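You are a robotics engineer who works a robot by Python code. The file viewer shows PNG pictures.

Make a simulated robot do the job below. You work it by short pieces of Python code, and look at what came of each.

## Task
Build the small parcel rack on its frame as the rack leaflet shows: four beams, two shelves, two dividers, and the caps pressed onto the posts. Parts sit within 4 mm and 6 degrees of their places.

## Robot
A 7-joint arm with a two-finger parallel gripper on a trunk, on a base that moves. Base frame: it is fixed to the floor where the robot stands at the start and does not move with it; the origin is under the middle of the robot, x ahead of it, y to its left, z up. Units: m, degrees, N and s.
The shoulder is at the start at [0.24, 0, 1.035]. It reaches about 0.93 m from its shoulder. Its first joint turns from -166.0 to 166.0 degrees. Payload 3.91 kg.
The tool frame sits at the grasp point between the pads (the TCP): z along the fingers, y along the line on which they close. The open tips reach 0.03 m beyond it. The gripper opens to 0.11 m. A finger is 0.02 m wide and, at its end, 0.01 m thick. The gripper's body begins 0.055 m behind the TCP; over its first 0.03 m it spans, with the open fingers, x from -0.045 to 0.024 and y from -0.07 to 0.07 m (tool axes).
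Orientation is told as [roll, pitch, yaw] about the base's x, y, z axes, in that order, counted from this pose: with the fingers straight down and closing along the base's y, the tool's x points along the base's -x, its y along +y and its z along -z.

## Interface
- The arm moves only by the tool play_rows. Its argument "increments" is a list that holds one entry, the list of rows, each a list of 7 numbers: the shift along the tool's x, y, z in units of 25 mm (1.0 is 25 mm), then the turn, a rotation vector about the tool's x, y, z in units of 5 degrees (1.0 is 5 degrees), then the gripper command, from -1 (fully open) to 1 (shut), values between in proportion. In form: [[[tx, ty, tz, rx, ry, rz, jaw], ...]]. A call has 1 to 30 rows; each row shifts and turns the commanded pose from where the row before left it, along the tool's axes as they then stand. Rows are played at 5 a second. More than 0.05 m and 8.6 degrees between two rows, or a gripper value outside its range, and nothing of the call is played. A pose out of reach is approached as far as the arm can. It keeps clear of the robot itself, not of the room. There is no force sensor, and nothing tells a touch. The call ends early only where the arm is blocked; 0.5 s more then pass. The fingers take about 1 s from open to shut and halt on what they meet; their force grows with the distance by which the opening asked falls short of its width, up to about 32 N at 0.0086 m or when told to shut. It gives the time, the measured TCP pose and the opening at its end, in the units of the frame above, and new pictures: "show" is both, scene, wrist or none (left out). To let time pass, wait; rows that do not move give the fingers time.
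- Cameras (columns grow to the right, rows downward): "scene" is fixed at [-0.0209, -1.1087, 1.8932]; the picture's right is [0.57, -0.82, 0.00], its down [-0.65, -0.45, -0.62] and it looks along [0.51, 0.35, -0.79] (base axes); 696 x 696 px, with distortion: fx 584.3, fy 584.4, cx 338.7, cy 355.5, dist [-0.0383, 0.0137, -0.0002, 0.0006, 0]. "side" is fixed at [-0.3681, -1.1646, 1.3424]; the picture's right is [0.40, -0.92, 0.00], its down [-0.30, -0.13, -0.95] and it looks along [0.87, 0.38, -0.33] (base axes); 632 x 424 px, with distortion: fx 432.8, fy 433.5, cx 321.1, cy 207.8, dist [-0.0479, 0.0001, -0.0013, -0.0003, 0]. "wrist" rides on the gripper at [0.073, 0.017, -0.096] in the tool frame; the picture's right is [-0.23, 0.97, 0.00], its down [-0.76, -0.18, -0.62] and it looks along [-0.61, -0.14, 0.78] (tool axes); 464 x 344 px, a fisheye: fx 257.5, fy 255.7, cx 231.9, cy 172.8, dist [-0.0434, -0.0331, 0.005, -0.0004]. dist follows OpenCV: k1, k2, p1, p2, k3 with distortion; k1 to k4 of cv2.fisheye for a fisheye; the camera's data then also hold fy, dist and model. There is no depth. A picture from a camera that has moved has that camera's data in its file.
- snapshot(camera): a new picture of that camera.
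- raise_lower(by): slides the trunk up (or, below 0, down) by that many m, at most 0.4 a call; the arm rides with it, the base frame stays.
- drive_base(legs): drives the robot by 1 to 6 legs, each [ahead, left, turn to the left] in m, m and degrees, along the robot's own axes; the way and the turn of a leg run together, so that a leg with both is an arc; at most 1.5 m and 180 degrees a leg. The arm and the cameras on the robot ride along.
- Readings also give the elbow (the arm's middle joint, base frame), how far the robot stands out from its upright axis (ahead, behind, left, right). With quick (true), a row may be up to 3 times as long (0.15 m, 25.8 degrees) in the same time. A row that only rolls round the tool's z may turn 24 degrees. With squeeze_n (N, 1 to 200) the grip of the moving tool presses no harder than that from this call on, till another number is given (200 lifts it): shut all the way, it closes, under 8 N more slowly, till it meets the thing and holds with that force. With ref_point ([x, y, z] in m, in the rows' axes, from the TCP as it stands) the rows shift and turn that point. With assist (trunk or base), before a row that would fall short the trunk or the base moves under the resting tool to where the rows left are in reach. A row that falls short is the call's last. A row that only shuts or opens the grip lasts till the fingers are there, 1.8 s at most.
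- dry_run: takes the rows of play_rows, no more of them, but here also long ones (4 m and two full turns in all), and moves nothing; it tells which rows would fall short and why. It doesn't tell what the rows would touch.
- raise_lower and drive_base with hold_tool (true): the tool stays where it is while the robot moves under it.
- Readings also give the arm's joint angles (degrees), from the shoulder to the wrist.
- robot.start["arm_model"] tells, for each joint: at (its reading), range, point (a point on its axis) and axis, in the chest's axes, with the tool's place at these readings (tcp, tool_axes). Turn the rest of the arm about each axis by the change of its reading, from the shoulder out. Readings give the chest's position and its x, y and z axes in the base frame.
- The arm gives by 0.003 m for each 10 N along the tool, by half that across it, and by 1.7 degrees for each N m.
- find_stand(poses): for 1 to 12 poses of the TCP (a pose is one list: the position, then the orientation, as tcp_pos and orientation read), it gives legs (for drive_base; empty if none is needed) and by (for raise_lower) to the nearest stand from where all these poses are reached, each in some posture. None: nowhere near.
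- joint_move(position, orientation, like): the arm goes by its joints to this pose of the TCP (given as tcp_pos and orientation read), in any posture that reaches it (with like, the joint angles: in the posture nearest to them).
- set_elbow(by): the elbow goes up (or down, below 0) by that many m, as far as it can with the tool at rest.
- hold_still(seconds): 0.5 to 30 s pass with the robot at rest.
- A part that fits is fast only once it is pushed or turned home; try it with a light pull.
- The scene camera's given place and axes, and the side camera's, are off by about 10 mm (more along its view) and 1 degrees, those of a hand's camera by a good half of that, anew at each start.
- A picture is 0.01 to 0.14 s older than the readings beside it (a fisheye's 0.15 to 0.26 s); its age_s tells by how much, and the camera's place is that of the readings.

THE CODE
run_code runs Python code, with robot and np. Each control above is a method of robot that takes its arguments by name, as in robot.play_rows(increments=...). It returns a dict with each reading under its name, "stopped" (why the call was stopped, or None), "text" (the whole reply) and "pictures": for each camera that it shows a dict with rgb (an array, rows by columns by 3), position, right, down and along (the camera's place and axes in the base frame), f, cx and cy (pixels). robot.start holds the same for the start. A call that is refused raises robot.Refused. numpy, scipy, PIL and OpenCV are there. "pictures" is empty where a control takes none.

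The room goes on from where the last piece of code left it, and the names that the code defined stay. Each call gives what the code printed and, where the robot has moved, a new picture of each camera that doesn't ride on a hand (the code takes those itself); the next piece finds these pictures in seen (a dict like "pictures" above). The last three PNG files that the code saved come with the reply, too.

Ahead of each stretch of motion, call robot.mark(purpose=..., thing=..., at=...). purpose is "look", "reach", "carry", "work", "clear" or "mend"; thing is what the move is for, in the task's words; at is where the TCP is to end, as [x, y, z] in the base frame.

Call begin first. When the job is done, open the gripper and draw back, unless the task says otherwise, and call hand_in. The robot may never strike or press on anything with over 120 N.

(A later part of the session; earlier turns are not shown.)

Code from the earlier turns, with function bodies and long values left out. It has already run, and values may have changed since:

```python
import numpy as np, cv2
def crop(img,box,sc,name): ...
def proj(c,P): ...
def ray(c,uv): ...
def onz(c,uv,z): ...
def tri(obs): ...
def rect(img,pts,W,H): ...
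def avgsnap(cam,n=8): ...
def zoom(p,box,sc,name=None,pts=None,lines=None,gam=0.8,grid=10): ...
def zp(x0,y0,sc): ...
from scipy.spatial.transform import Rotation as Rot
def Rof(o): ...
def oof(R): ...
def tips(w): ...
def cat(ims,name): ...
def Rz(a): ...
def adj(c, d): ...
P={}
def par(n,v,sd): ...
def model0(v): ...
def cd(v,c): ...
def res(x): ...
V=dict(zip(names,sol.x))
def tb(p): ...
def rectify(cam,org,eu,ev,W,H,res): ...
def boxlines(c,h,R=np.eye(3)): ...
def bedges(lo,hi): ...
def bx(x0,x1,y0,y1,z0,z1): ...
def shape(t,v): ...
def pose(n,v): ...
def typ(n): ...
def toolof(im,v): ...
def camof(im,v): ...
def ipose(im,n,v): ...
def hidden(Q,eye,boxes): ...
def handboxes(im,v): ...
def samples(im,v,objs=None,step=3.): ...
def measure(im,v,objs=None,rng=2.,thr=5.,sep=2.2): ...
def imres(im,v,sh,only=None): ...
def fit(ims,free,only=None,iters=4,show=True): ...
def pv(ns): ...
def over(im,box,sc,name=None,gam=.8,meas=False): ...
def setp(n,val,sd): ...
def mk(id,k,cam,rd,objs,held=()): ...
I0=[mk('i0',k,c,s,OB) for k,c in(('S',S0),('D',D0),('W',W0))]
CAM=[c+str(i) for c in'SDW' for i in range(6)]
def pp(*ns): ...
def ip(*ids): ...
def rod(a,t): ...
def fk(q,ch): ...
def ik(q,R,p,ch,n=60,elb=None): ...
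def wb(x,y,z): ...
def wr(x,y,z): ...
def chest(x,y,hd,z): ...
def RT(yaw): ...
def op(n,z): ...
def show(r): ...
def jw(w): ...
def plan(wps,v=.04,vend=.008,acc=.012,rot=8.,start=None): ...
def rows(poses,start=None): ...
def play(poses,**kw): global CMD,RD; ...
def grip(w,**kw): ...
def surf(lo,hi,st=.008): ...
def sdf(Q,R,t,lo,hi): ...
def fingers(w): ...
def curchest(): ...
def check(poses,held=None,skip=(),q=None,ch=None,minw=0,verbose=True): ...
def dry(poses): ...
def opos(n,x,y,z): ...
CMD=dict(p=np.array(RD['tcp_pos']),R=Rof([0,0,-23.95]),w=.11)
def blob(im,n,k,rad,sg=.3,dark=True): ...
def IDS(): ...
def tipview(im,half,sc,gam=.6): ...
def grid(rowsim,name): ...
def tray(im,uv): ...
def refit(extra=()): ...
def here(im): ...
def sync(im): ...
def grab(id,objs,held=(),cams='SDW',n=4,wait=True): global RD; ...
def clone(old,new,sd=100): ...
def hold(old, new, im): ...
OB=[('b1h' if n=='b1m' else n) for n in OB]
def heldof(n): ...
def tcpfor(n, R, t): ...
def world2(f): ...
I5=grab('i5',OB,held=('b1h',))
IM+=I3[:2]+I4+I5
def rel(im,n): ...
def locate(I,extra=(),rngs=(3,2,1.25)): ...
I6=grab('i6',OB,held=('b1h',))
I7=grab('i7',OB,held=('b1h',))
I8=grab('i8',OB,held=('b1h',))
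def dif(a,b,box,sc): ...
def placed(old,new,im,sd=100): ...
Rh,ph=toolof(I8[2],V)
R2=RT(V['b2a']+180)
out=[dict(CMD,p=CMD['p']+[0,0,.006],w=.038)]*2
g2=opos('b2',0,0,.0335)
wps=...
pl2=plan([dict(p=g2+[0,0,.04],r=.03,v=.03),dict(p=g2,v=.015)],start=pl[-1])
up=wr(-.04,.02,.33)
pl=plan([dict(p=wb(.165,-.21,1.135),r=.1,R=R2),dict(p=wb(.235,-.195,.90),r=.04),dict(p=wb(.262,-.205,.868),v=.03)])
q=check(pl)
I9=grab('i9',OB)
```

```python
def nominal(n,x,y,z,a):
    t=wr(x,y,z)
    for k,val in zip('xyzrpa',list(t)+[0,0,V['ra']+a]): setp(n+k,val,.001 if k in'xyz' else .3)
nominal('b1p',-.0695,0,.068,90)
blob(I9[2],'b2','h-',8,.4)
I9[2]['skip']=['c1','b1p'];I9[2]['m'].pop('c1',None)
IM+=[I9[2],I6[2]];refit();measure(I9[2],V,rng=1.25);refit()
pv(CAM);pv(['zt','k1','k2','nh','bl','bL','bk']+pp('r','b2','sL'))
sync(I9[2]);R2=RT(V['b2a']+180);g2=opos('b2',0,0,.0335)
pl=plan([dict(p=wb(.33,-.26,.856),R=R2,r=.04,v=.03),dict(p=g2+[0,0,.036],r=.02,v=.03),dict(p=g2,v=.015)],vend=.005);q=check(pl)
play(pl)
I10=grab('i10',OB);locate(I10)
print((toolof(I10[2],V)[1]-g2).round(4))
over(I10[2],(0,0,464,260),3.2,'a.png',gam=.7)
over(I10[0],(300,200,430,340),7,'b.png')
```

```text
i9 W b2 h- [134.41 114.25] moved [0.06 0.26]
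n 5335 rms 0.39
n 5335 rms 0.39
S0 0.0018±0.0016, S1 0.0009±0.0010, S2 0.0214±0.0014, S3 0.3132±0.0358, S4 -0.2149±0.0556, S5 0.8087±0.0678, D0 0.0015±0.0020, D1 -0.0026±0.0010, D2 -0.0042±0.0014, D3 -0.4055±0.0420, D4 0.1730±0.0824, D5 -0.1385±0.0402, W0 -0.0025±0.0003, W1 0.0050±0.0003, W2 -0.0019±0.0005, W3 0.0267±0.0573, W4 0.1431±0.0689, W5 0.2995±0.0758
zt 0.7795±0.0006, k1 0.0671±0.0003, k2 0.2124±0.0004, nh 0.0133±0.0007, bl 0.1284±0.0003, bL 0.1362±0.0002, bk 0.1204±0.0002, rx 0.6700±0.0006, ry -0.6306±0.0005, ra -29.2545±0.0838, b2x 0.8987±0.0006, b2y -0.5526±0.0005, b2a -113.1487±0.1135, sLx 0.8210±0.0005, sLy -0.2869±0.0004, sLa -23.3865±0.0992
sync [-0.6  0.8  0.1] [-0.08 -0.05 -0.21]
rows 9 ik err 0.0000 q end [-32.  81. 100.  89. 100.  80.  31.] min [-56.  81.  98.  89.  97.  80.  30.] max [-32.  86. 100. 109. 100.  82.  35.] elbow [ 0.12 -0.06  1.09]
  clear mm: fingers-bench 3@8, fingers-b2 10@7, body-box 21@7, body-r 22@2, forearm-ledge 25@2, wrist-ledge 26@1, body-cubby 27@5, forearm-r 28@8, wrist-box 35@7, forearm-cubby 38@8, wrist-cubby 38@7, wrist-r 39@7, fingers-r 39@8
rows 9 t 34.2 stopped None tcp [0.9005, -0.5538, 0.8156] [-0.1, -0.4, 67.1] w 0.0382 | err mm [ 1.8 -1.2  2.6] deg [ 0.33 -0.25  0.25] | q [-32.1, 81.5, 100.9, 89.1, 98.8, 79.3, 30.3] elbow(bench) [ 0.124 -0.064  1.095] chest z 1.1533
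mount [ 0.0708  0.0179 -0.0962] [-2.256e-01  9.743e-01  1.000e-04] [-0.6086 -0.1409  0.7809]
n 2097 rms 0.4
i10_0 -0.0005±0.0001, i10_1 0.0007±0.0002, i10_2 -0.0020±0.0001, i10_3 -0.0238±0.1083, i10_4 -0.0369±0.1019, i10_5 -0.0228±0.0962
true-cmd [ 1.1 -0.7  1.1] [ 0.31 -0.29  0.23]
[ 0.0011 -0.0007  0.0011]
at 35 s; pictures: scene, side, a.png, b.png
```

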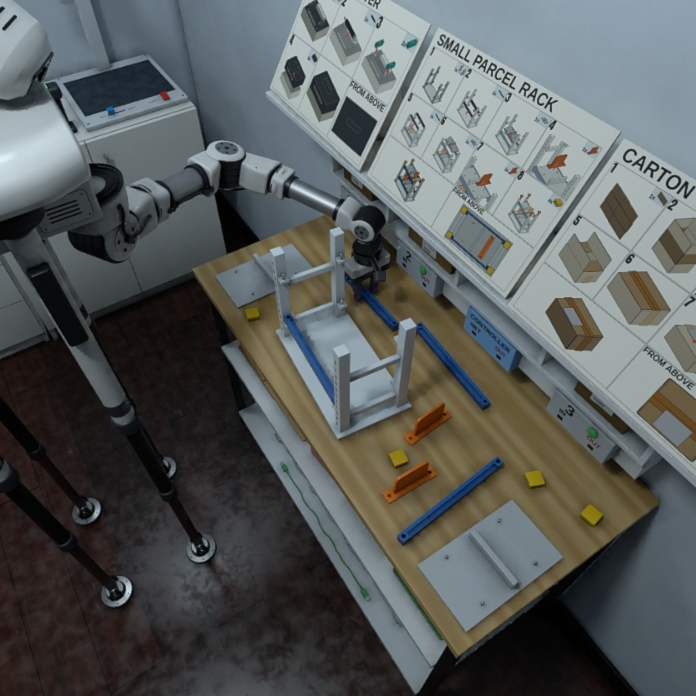

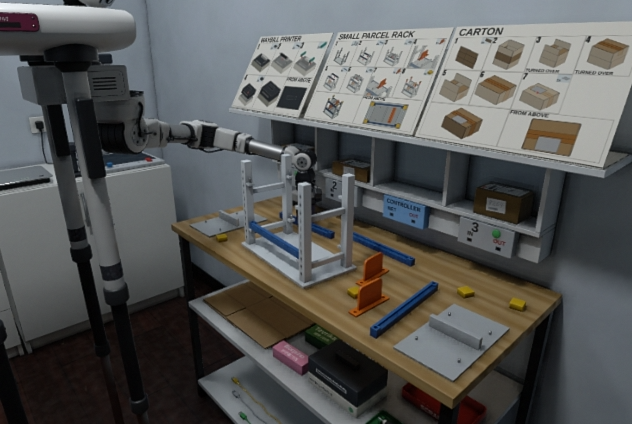

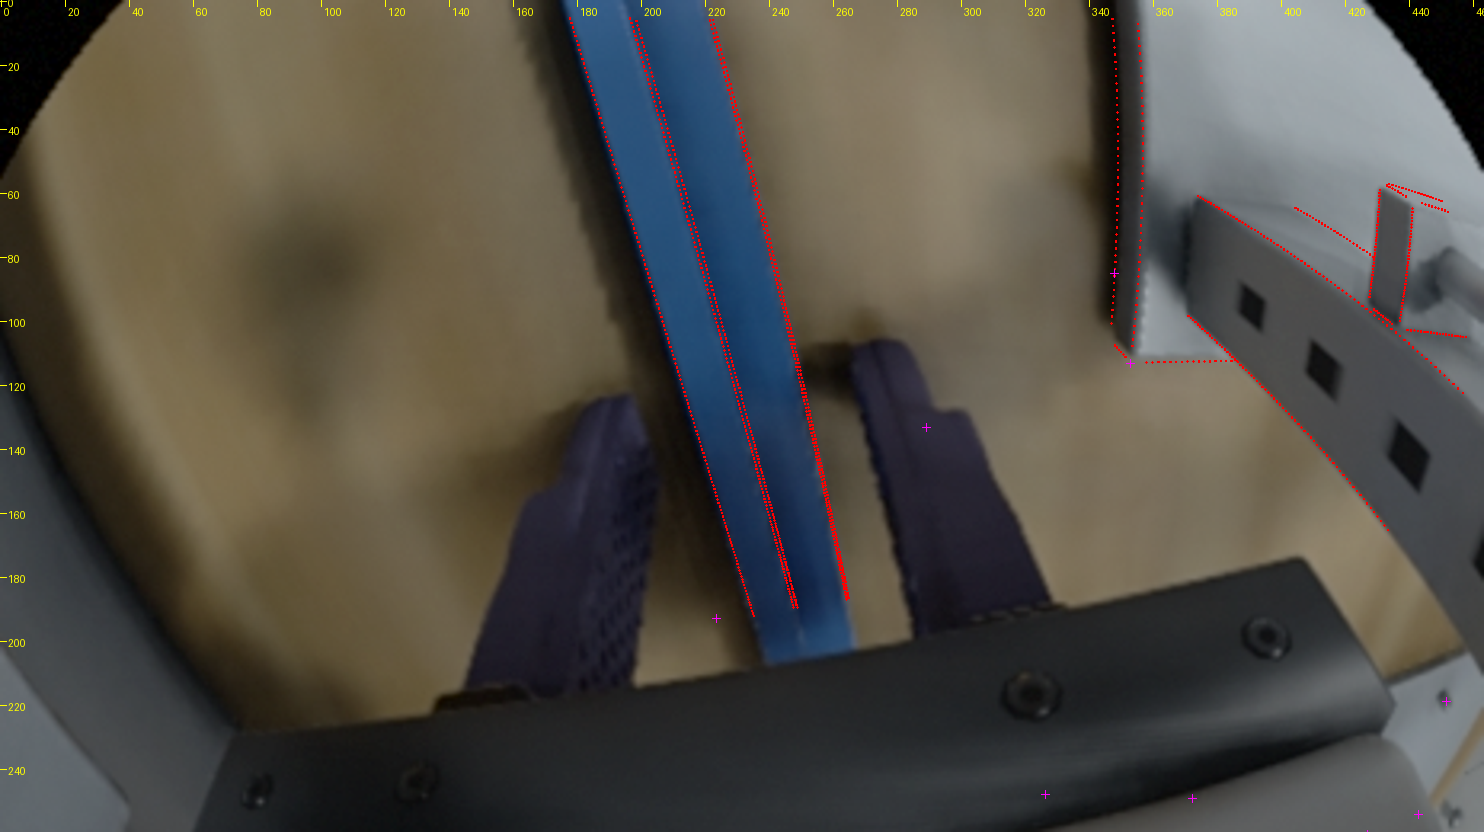

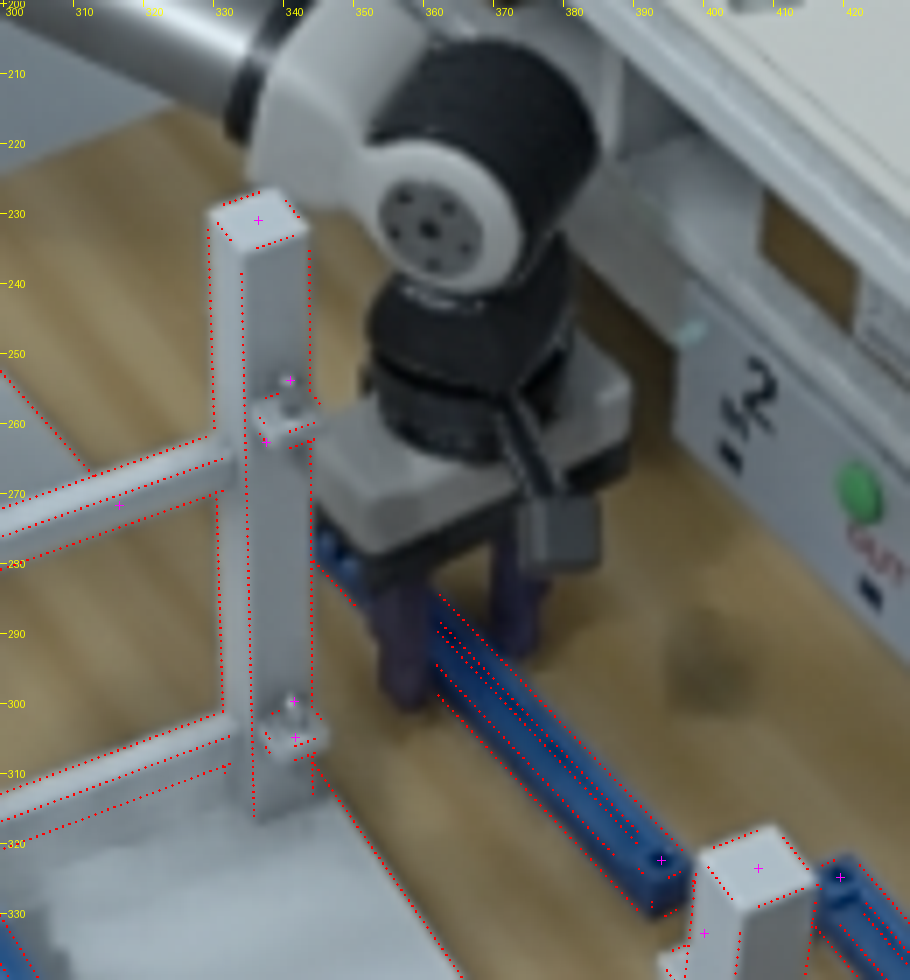

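```python
IM+=[I10[2]];setp('k1',.068,.002);setp('k2',.213,.002);refit();measure(I10[2],V,rng=1.5);refit()
pv(['zt','k1','k2','kt','kv','kw','nh']+pp('r','b2'))
grip(0)
hold('b2','b2h',I10[2]);print([round(V[n],4) for n in pp('b2h')]);P['b2hx'][1]=.0004;setp('b2hr',0,.2);setp('b2hy',0,.0005);setp('b2ha',180,.4);P['b2hp'][1]=.4;P['b2hz'][1]=.0005
OB[OB.index('b2')]='b2h'
sync(I10[2]);ra=V['ra'];Rb=Rz(ra-90)
top=tcpfor('b2h',Rb,wr(.01,.05,.305))
wps=[dict(p=CMD['p']+[0,0,.028],r=.015,v=.02),dict(p=wb(.325,-.20,.855),r=.05,v=.035),dict(p=wb(.215,-.165,.875),r=.05,v=.035),dict(p=wb(.175,-.18,1.135),r=.07,R=top['R']),top]
pl=plan(wps);q=check(pl,held=heldof('b2h'),minw=.018)
pre=tcpfor('b2h',Rb,wr(.04,0,.090))
pl2=plan([dict(tcpfor('b2h',Rb,wr(.02,0,.26)),r=.04),dict(tcpfor('b2h',Rb,wr(.025,0,.14)),r=.04,v=.03),dict(pre,v=.025)],vend=.005,start=pl[-1]);q=check(pl2,held=heldof('b2h'),minw=.018,q=q)
pl3=plan([dict(tcpfor('b2h',Rb,wr(.07,0,.0895)),r=.003,v=.009),dict(tcpfor('b2h',Rb,wr(.07,0,.0655)),v=.004)],vend=.003,acc=.004,start=pl2[-1]);q=check(pl3,held=heldof('b2h'),minw=.018,q=q)
```

```text
n 5497 rms 0.39
n 5518 rms 0.39
zt 0.7800±0.0006, k1 0.0661±0.0003, k2 0.2118±0.0004, kt 0.0072±0.0002, kv 0.1212±0.0002, kw 0.0099±0.0002, nh 0.0136±0.0007, rx 0.6702±0.0005, ry -0.6305±0.0005, ra -29.2388±0.0802, b2x 0.8988±0.0005, b2y -0.5525±0.0005, b2a -113.1443±0.1069
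rows 1 t 35.5 stopped None tcp [0.8998, -0.5526, 0.8161] [-0.1, -0.4, 67.1] w 0.0173 | err mm [ 1.1 -0.   3.1] deg [ 0.33 -0.25  0.25] | q [-32.1, 81.5, 100.9, 89.2, 98.8, 79.3, 30.3] elbow(bench) [ 0.124 -0.064  1.095] chest z 1.1533
[np.float64(0.0001), np.float64(0.0015), np.float64(179.7951), np.float64(-0.034), np.float64(-0.1081), np.float64(-0.4119)]
sync [ 1.3 -0.8  1. ] [ 0.34 -0.26  0.21]
rows 23 ik err 0.0000 q end [-27. 116.  81. 110.  63.  89.  11.] min [-71.  83.  69.  90.  62.  80.  11.] max [-27. 116. 101. 125.  98.  98.  39.] elbow [ 0.11 -0.11  1.32]
  clear mm: held-bench 16@0, body-box 20@0, fingers-bench 20@0, body-r 26@1, body-cubby 27@1, forearm-ledge 27@5, forearm-r 28@0, wrist-ledge 29@5, wrist-box 34@0, wrist-cubby 37@0, forearm-cubby 37@0, held-r 37@6, held-b3 37@0, wrist-r 40@0
rows 10 ik err 0.0000 q end [-14. 101. 105. 106.  83.  73.   6.] min [-25. 101.  83. 106.  64.  73.   5.] max [-14. 115. 105. 109.  83.  88.  10.] elbow [ 0.16 -0.17  1.21]
  clear mm: held-r 8@5, body-r 29@9
rows 10 ik err 0.0000 q end [-12.  98. 107.  99.  84.  72.  11.] min [-14.  98. 105.  99.  82.  72.   7.] max [-12. 101. 107. 105.  84.  74.  11.] elbow [ 0.16 -0.18  1.19]
  clear mm: held-r -2@6, body-r 23@9, forearm-r 33@9
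at 36 s; pictures: scene, side
```

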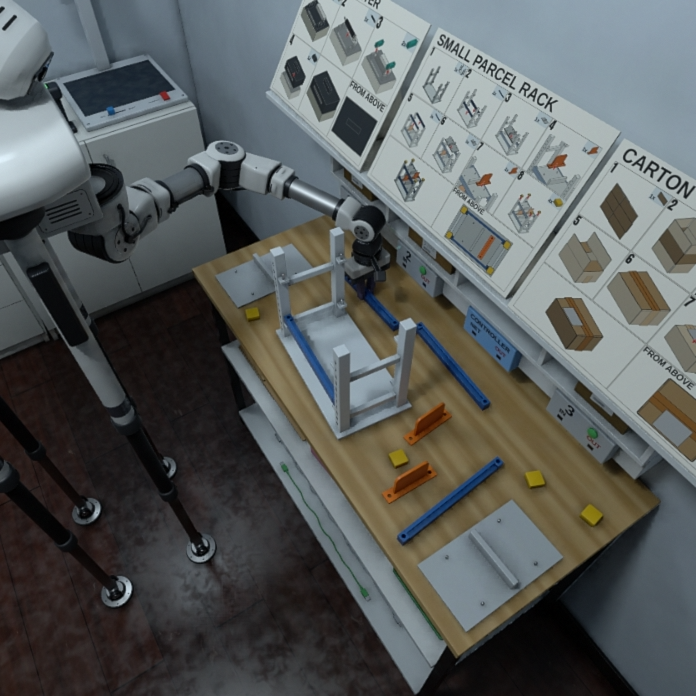

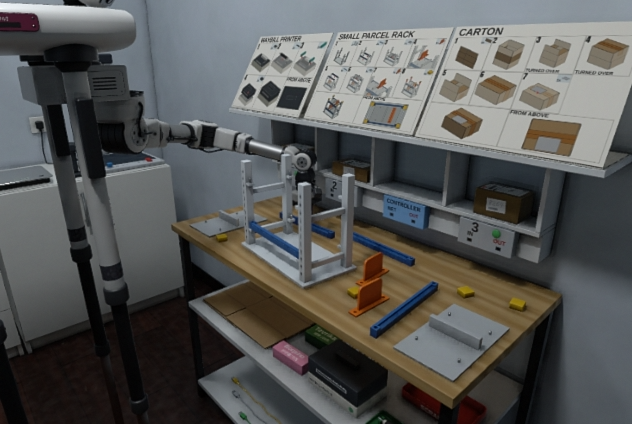

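```python
cat([zoom(I10[2]['cam'],(405,45,464,120),12,gam=.9),over(I10[2],(405,45,464,120),12,meas=True,gam=.9)],'a.png')
cat([zoom(I5[2]['cam'],(280,115,320,150),18,gam=1.2),zoom(I6[2]['cam'],(25,0,70,35),18,gam=1.0)],'b.png')
pv(ip('i10'));pv(['bh','bH','bs','sh','ph'])
```

```text
i10_0 -0.0003±0.0005, i10_1 0.0005±0.0005, i10_2 -0.0021±0.0005, i10_3 0.0069±0.1104, i10_4 -0.0133±0.1034, i10_5 -0.0388±0.0980
bh 0.0103±0.0002, bH 0.0203±0.0002, bs 0.0060±0.0002, sh 0.0054±0.0002, ph 0.2740±0.0004
at 36 s; pictures: a.png, b.png
```

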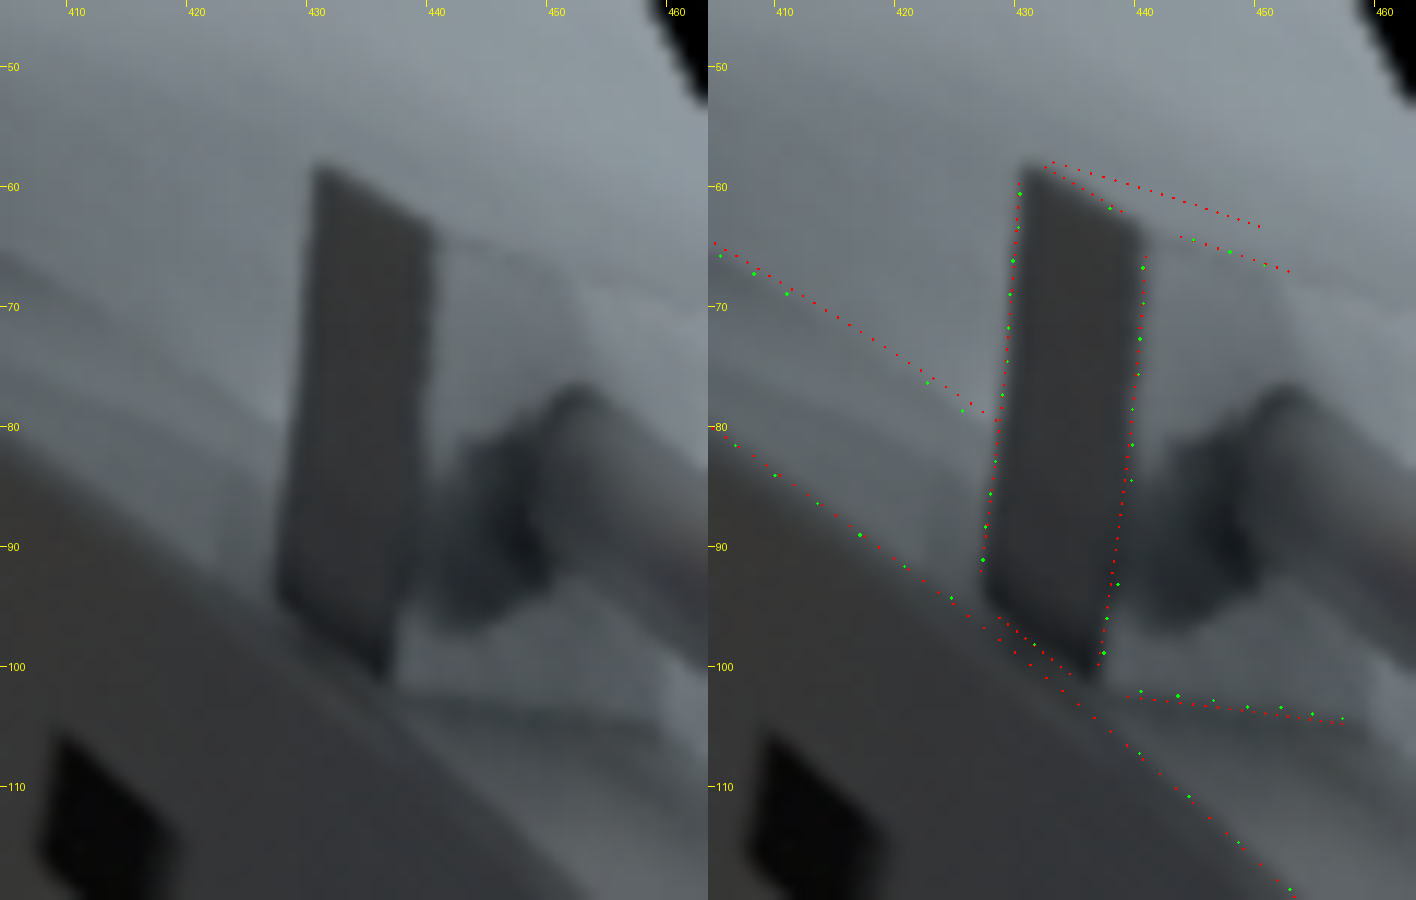

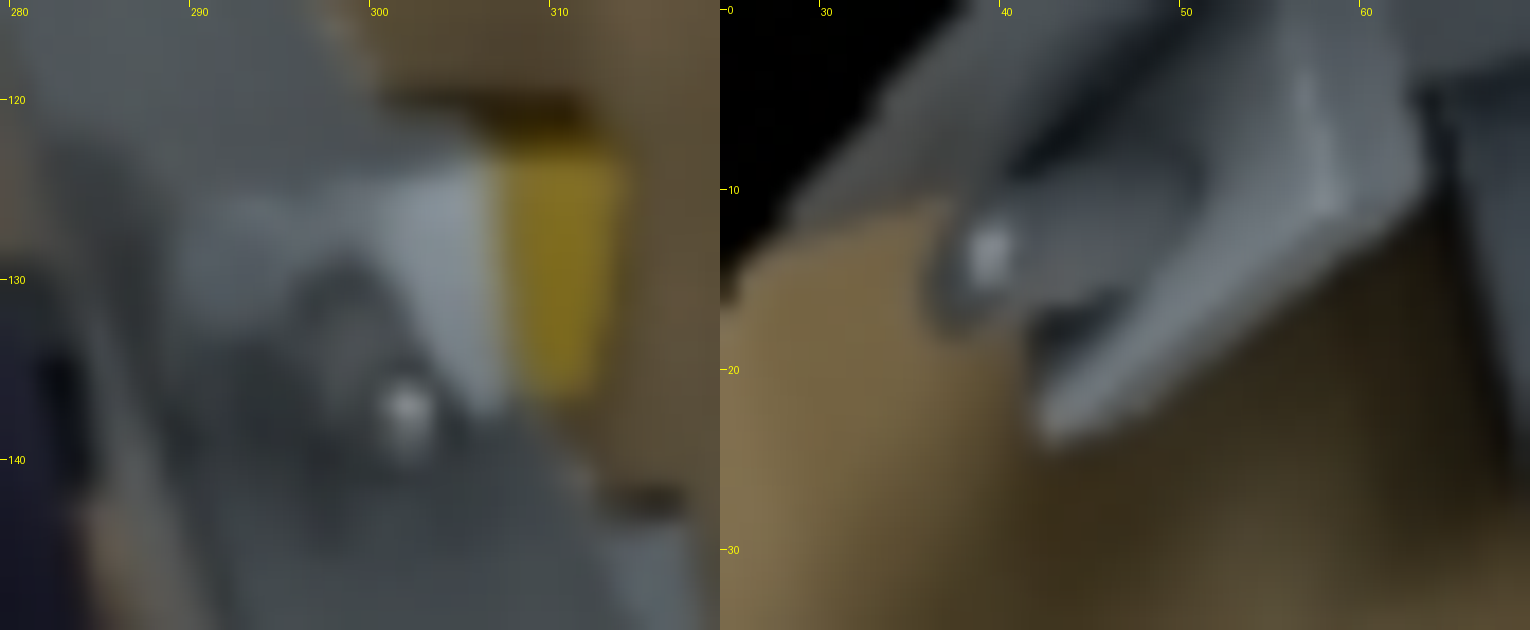

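```python
wps=[dict(p=CMD['p']+[0,0,.028],r=.015,v=.02),dict(p=wb(.325,-.20,.855),r=.05,v=.035),dict(p=wb(.215,-.165,.875),r=.05,v=.035),dict(p=wb(.175,-.18,1.135),r=.07,R=top['R'],v=.045),
 dict(tcpfor('b2h',Rb,wr(.015,0,.315)),r=.06,v=.045),dict(tcpfor('b2h',Rb,wr(.025,0,.14)),r=.04,v=.033),dict(pre,v=.025)]
pl=plan(wps,vend=.006,acc=.014);q=check(pl,held=heldof('b2h'),minw=.018)
robot.mark(purpose='carry',thing='lower rear beam',at=tcpfor('b2h',Rb,wr(.07,0,.068))['p'].round(4).tolist())
play(pl)
I11=grab('i11',OB,held=('b2h',));locate(I11,pp('b2h'));rel(I11[0],'b2h')
over(I11[2],(0,0,464,260),3.2,'a.png',gam=.7)
cat([over(I11[0],(300,270,410,410),7),over(I11[1],(265,190,355,285),9)],'b.png')
```

```text
rows 29 ik err 0.0000 q end [-14. 102. 106. 106.  83.  72.   6.] min [-71.  83.  69.  90.  62.  72.   5.] max [-14. 117. 106. 125.  98.  97.  39.] elbow [ 0.16 -0.17  1.22]
  clear mm: held-r 8@24, held-bench 18@0, body-box 20@0, fingers-bench 22@0, body-r 26@1, body-cubby 27@1, forearm-ledge 27@5, wrist-ledge 28@5, forearm-r 29@0, wrist-box 34@0, wrist-cubby 37@0, forearm-cubby 37@0, held-b3 38@0, wrist-r 40@0
rows 29 t 41.7 stopped None tcp [0.7075, -0.6489, 0.9048] [-0.1, -0.4, 60.6] w 0.0173 | err mm [2.6 1.5 0.8] deg [-0.06 -0.08 -0.16] | q [-15.0, 97.3, 102.5, 105.6, 86.3, 76.4, 6.2] elbow(bench) [ 0.162 -0.162  1.193] chest z 1.1547
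mount [ 0.0733  0.0169 -0.0963] [-2.269e-01  9.739e-01 -1.000e-04] [-0.6053 -0.1409  0.7834]
n 2212 rms 0.38
i11_0 -0.0002±0.0002, i11_1 -0.0006±0.0003, i11_2 -0.0018±0.0001, i11_3 -0.0204±0.0744, i11_4 0.0446±0.0735, i11_5 -0.0324±0.0657, b2hx 0.0001±0.0003, b2hy 0.0003±0.0001, b2ha 180.0020±0.1106, b2hz -0.0342±0.0004, b2hr 0.1253±0.1891, b2hp -0.2840±0.2350
true-cmd [ 2.3  0.8 -0.7] [-0.13 -0.12 -0.2 ]
b2h in rack frame mm [41.4  1.7 89.1] rpy [ 3.000e-01  8.000e-02 -9.019e+01]
at 42 s; pictures: scene, side, a.png, b.png
```

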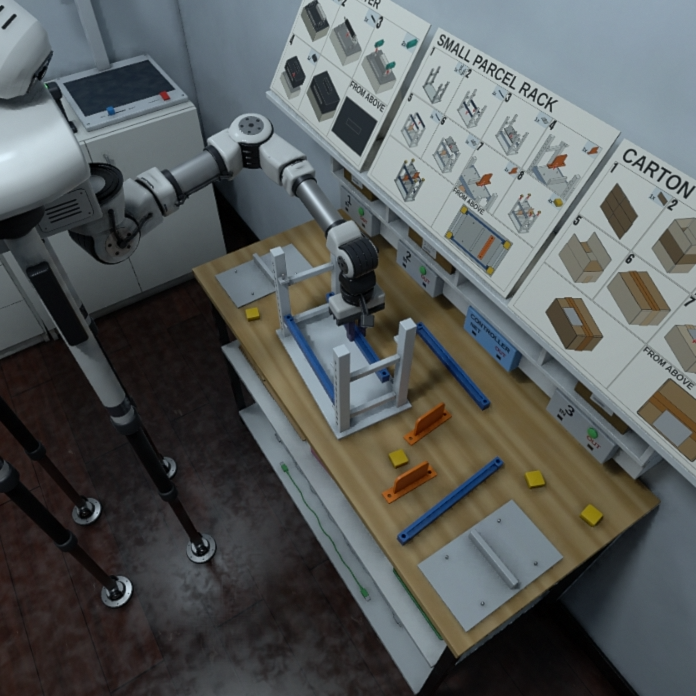

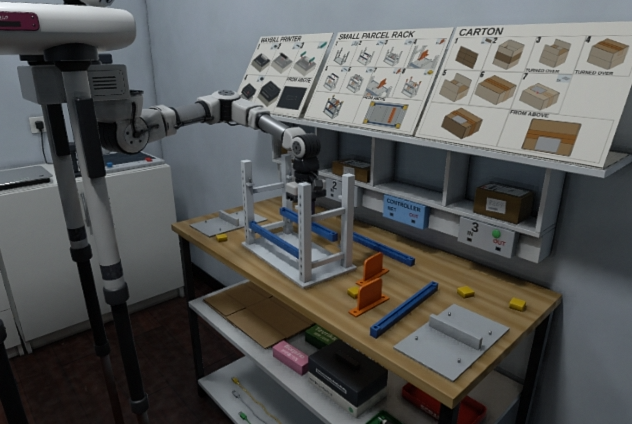

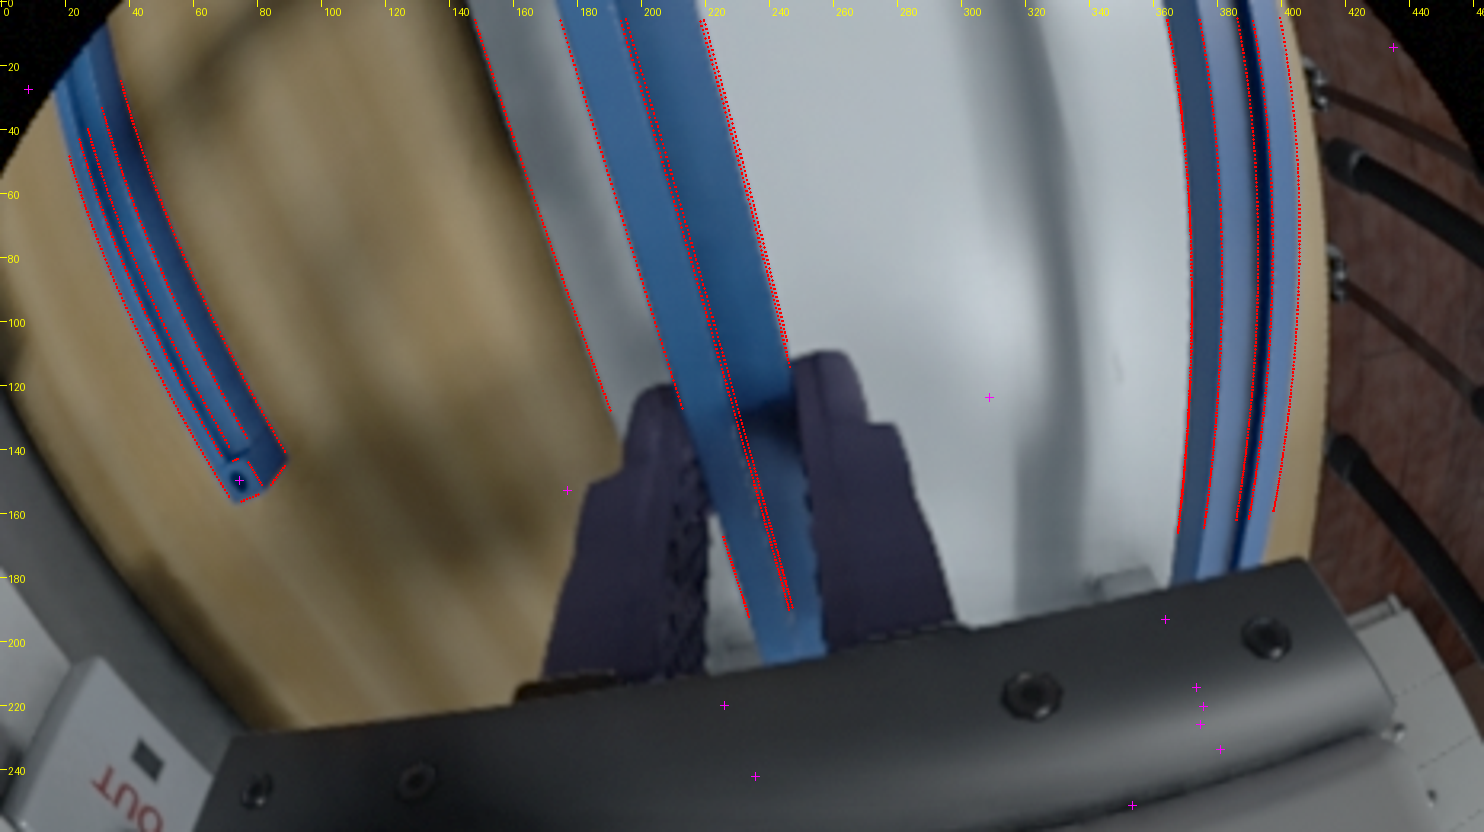

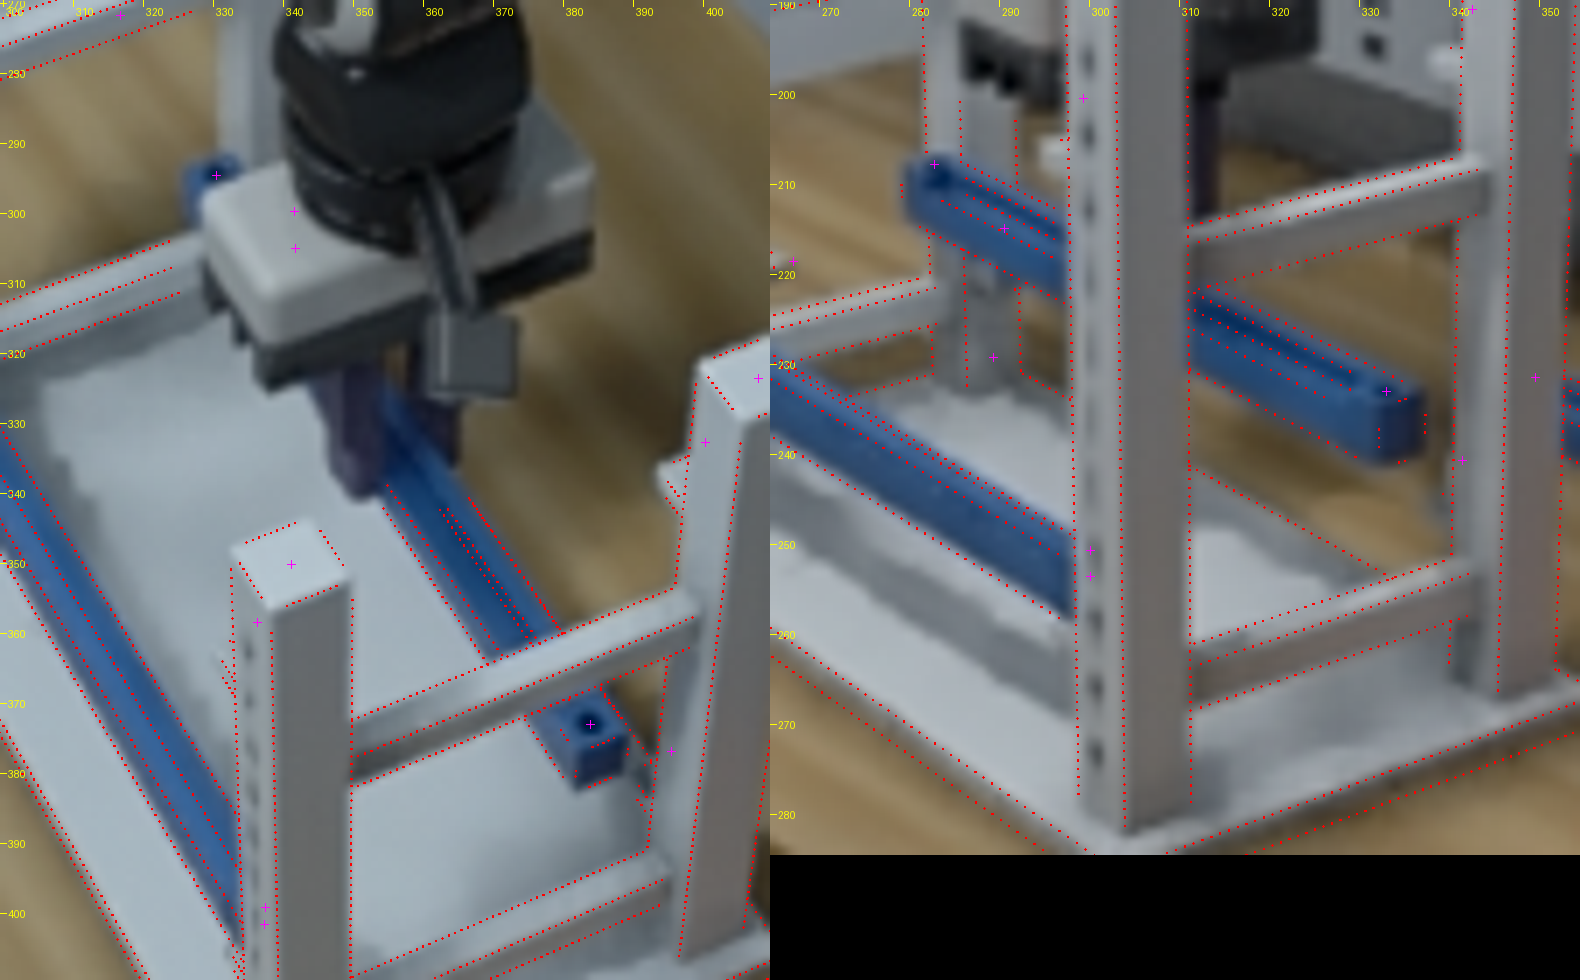

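```python
sync(I11[2]);setp('b2hr',0,.2)
pl=plan([dict(tcpfor('b2h',Rb,wr(.044,0,.0895)),r=.001,v=.003),dict(tcpfor('b2h',Rb,wr(.07,0,.089)),r=.003,v=.008),dict(tcpfor('b2h',Rb,wr(.07,0,.0635)),v=.004)],vend=.003,acc=.004)
q=check(pl,held=heldof('b2h'),minw=.018)
play(pl)
I12=grab('i12',OB,held=('b2h',));locate(I12,pp('b2h'));rel(I12[0],'b2h')
over(I12[2],(0,0,464,260),3.2,'a.png',gam=.7)
cat([over(I12[0],(310,270,420,410),7),over(I12[1],(265,190,355,285),9)],'b.png')
```

```text
sync [ 2.3  0.8 -0.7] [-0.13 -0.12 -0.2 ]
rows 12 ik err 0.0000 q end [-13.  95. 105.  99.  88.  75.  10.] min [-15.  95. 102.  99.  86.  75.   7.] max [-13.  97. 105. 105.  88.  77.  11.] elbow [ 0.16 -0.17  1.18]
  clear mm: held-r -3@11, body-r 23@10, forearm-r 26@11
rows 12 t 44.8 stopped None tcp [0.7295, -0.6654, 0.8844] [0.0, -0.2, 60.8] w 0.0173 | err mm [-1.9 -0.3  6.7] deg [-0.07  0.04  0.04] | q [-13.3, 95.1, 104.2, 99.4, 87.3, 75.4, 10.2] elbow(bench) [ 0.164 -0.175  1.179] chest z 1.1543
mount [ 0.0715  0.0158 -0.0964] [-0.2258  0.9742  0.0014] [-0.6074 -0.1419  0.7817]
n 2325 rms 0.4
i12_0 0.0011±0.0003, i12_1 -0.0001±0.0003, i12_2 -0.0019±0.0001, i12_3 0.0067±0.0764, i12_4 -0.0282±0.0769, i12_5 0.0823±0.0772, b2hx 0.0001±0.0004, b2hy 0.0004±0.0002, b2ha 179.9105±0.1427, b2hz -0.0342±0.0004, b2hr 0.1200±0.1901, b2hp -0.1605±0.2991
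true-cmd [-0.9 -0.4  4.8] [-0.02  0.1   0.12]
b2h in rack frame mm [69.4 -0.7 68.3] rpy [ 4.000e-02  6.000e-02 -8.997e+01]
at 45 s; pictures: scene, side, a.png, b.png
```

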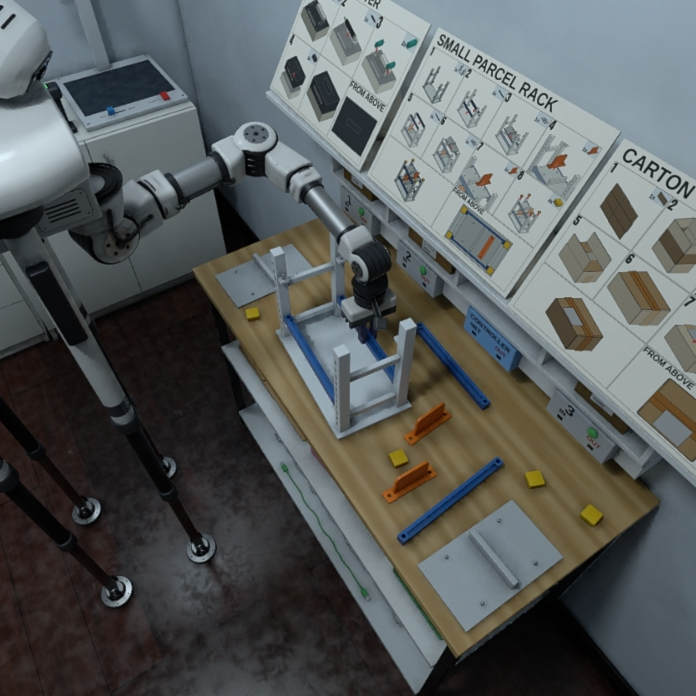

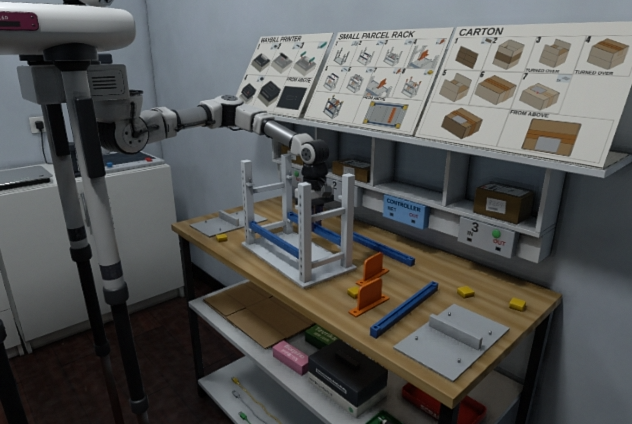

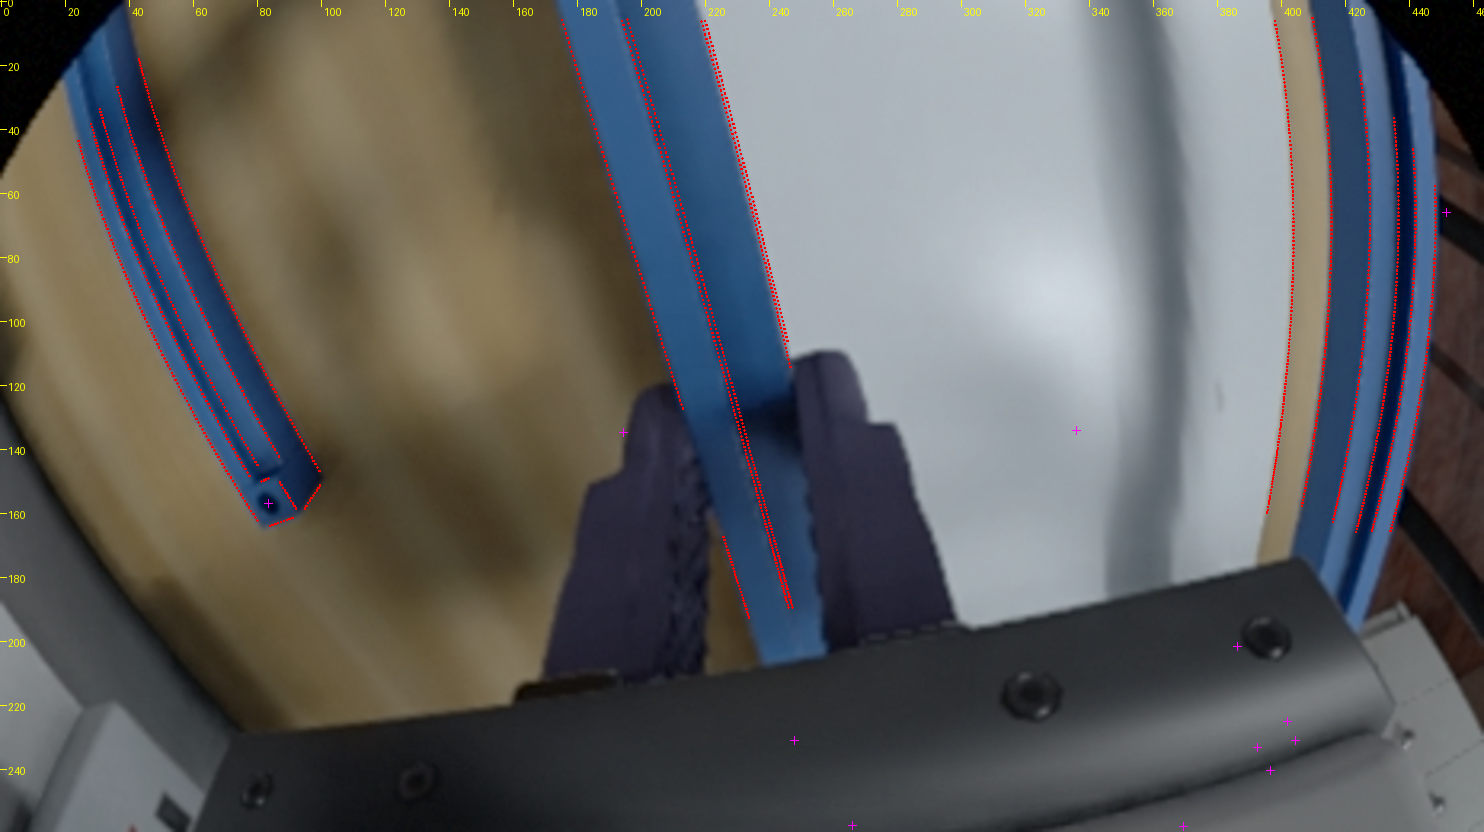

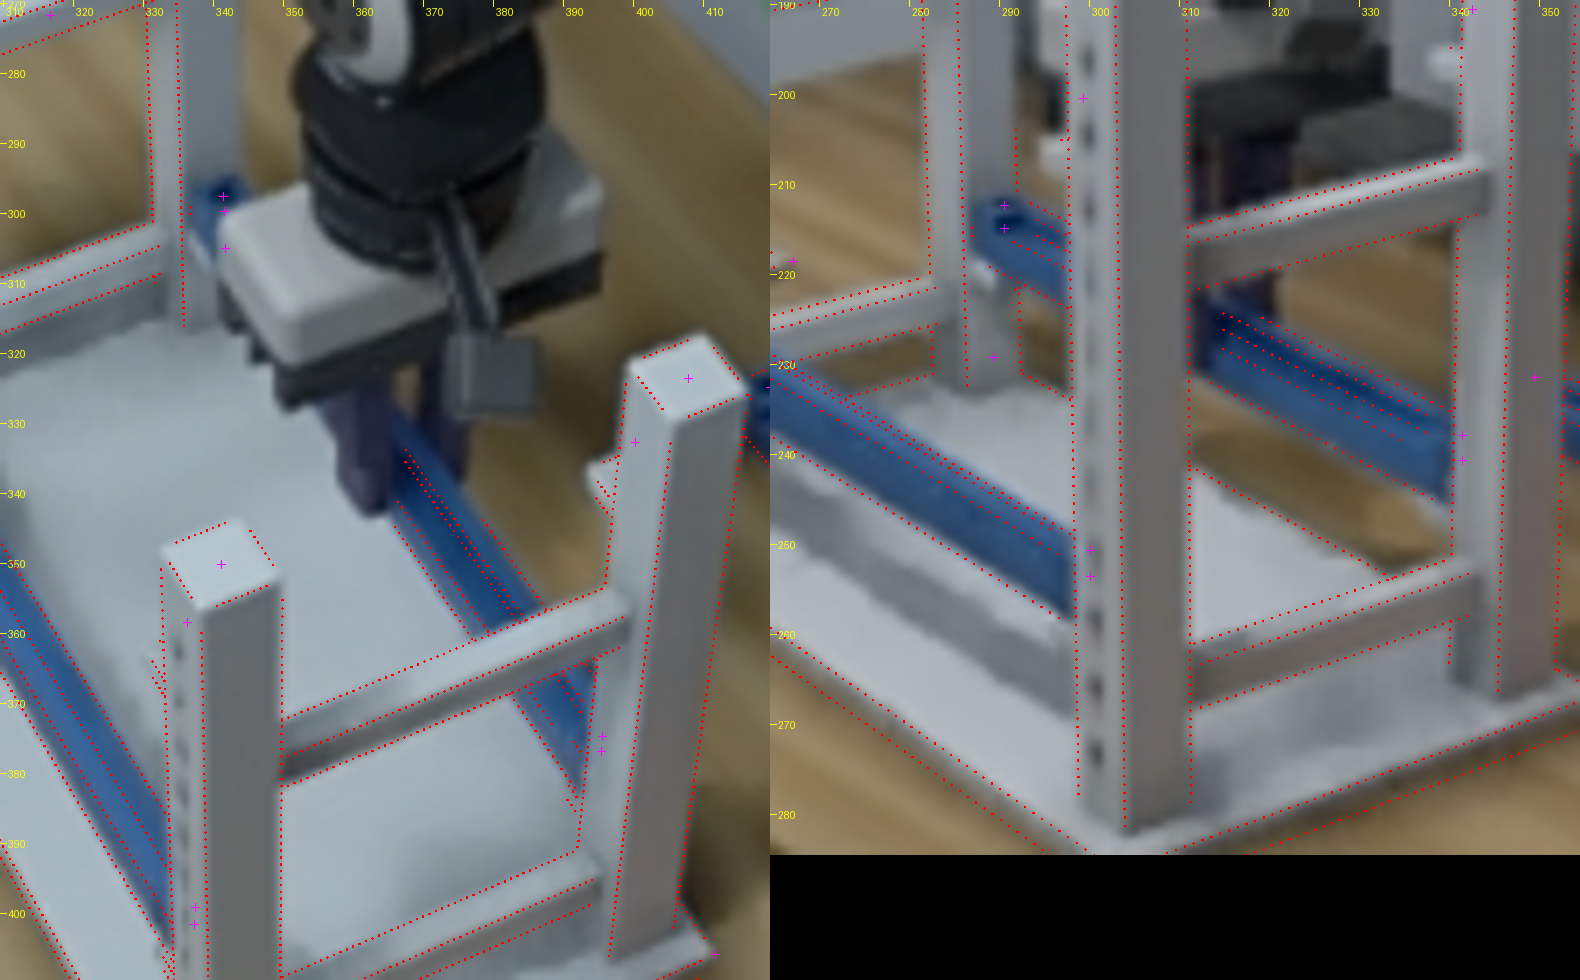

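```python
placed('b2h','b2p',I12[2]);setp('k1',.0665,.001)
Rh,ph=toolof(I12[2],V)
c1=dict(CMD,p=CMD['p']+[0,0,.0045]+Rz(V['ra'])@[.0006,0,0])
out=[c1,dict(c1,w=.038),dict(c1,w=.038)]
up=wr(.03,.02,.33)
pl=out+plan([dict(p=ph+[0,0,.06],r=.03,w=.038,v=.03),dict(p=up)],start=out[-1],vend=.015);q=check(pl)
Rs=RT(V['sLa']+90);gs=opos('sL',0,-.008,.039)
pl2=plan([dict(p=wb(.165,-.20,1.135),r=.1,R=Rs),dict(p=gs+[0,0,.1],r=.05),dict(p=gs,v=.025)],start=pl[-1],vend=.005);q=check(pl2,q=q)
robot.mark(purpose='clear',thing='lower rear beam',at=up.round(4).tolist());play(pl)
robot.mark(purpose='reach',thing='left shelf',at=gs.round(4).tolist());play(pl2)
I13=grab('i13',OB);locate(I13,pp('b1p','b2p'));rel(I13[0],'b1p');rel(I13[0],'b2p')
over(I13[2],(0,0,464,260),3.2,'a.png',gam=.7)
over(I13[0],(200,200,430,440),6,'b.png')
```

```text
rows 11 ik err 0.0000 q end [-21. 112.  83. 104.  67.  91.  10.] min [-21.  95.  83.  99.  67.  76.  10.] max [-13. 112. 104. 105.  87.  91.  11.] elbow [ 0.13 -0.14  1.29]
  clear mm: fingers-b2p -5@0, body-r 23@3, forearm-r 29@0, forearm-ledge 39@4, wrist-ledge 39@4
rows 19 ik err 0.0000 q end [-77.  83. 109. 127. 107.  80.  37.] min [-78.  83.  70. 106.  64.  80.  10.] max [-23. 112. 109. 131. 107.  97.  37.] elbow [-0.08  0.12  1.1 ]
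  clear mm: fingers-sL 4@18, fingers-bench 9@18
rows 11 t 48.3 stopped None tcp [0.7052, -0.6286, 1.1122] [0.1, -0.1, 60.8] w 0.0383 | err mm [-0.9 -0.9  2.2] deg [-0.11  0.18  0.04] | q [-21.1, 112.2, 82.6, 104.4, 66.7, 91.3, 10.2] elbow(bench) [ 0.128 -0.137  1.298] chest z 1.1548
rows 19 t 52.6 stopped None tcp [0.8146, -0.2937, 0.8183] [0.2, 0.4, 66.5] w 0.0383 | err mm [-3.3  0.7 -0.7] deg [-0.29  0.34 -0.13] | q [-77.6, 83.1, 108.1, 127.6, 106.4, 80.0, 37.2] elbow(bench) [-0.083  0.12   1.098] chest z 1.1499
mount [ 0.0727  0.0177 -0.0959] [-2.273e-01  9.738e-01  5.000e-04] [-0.6076 -0.1423  0.7815]
n 2182 rms 0.36
i13_0 -0.0007±0.0001, i13_1 -0.0001±0.0001, i13_2 -0.0002±0.0001, i13_3 -0.0098±0.0990, i13_4 -0.0533±0.0660, i13_5 -0.0641±0.0639, b1px 0.6098±0.0005, b1py -0.5972±0.0006, b1pa 60.7944±0.1851, b1pz 0.8481±0.0006, b1pr -0.0281±0.2968, b1pp 0.1165±0.2463, b2px 0.7301±0.0010, b2py -0.6654±0.0011, b2pa -119.2399±0.3597, b2pz 0.8484±0.0009, b2pr -0.0009±0.9358, b2pp -0.0181±0.5118
true-cmd [-2.9 -0.9 -1. ] [-0.34  0.2  -0.19]
b1p in rack frame mm [-69.   -0.4  68. ] rpy [-3.000e-02  1.200e-01  9.003e+01]
b2p in rack frame mm [69.3 -1.1 68.4] rpy [-0.e+00 -2.e-02 -9.e+01]
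at 53 s; pictures: scene, side, a.png, b.png
```

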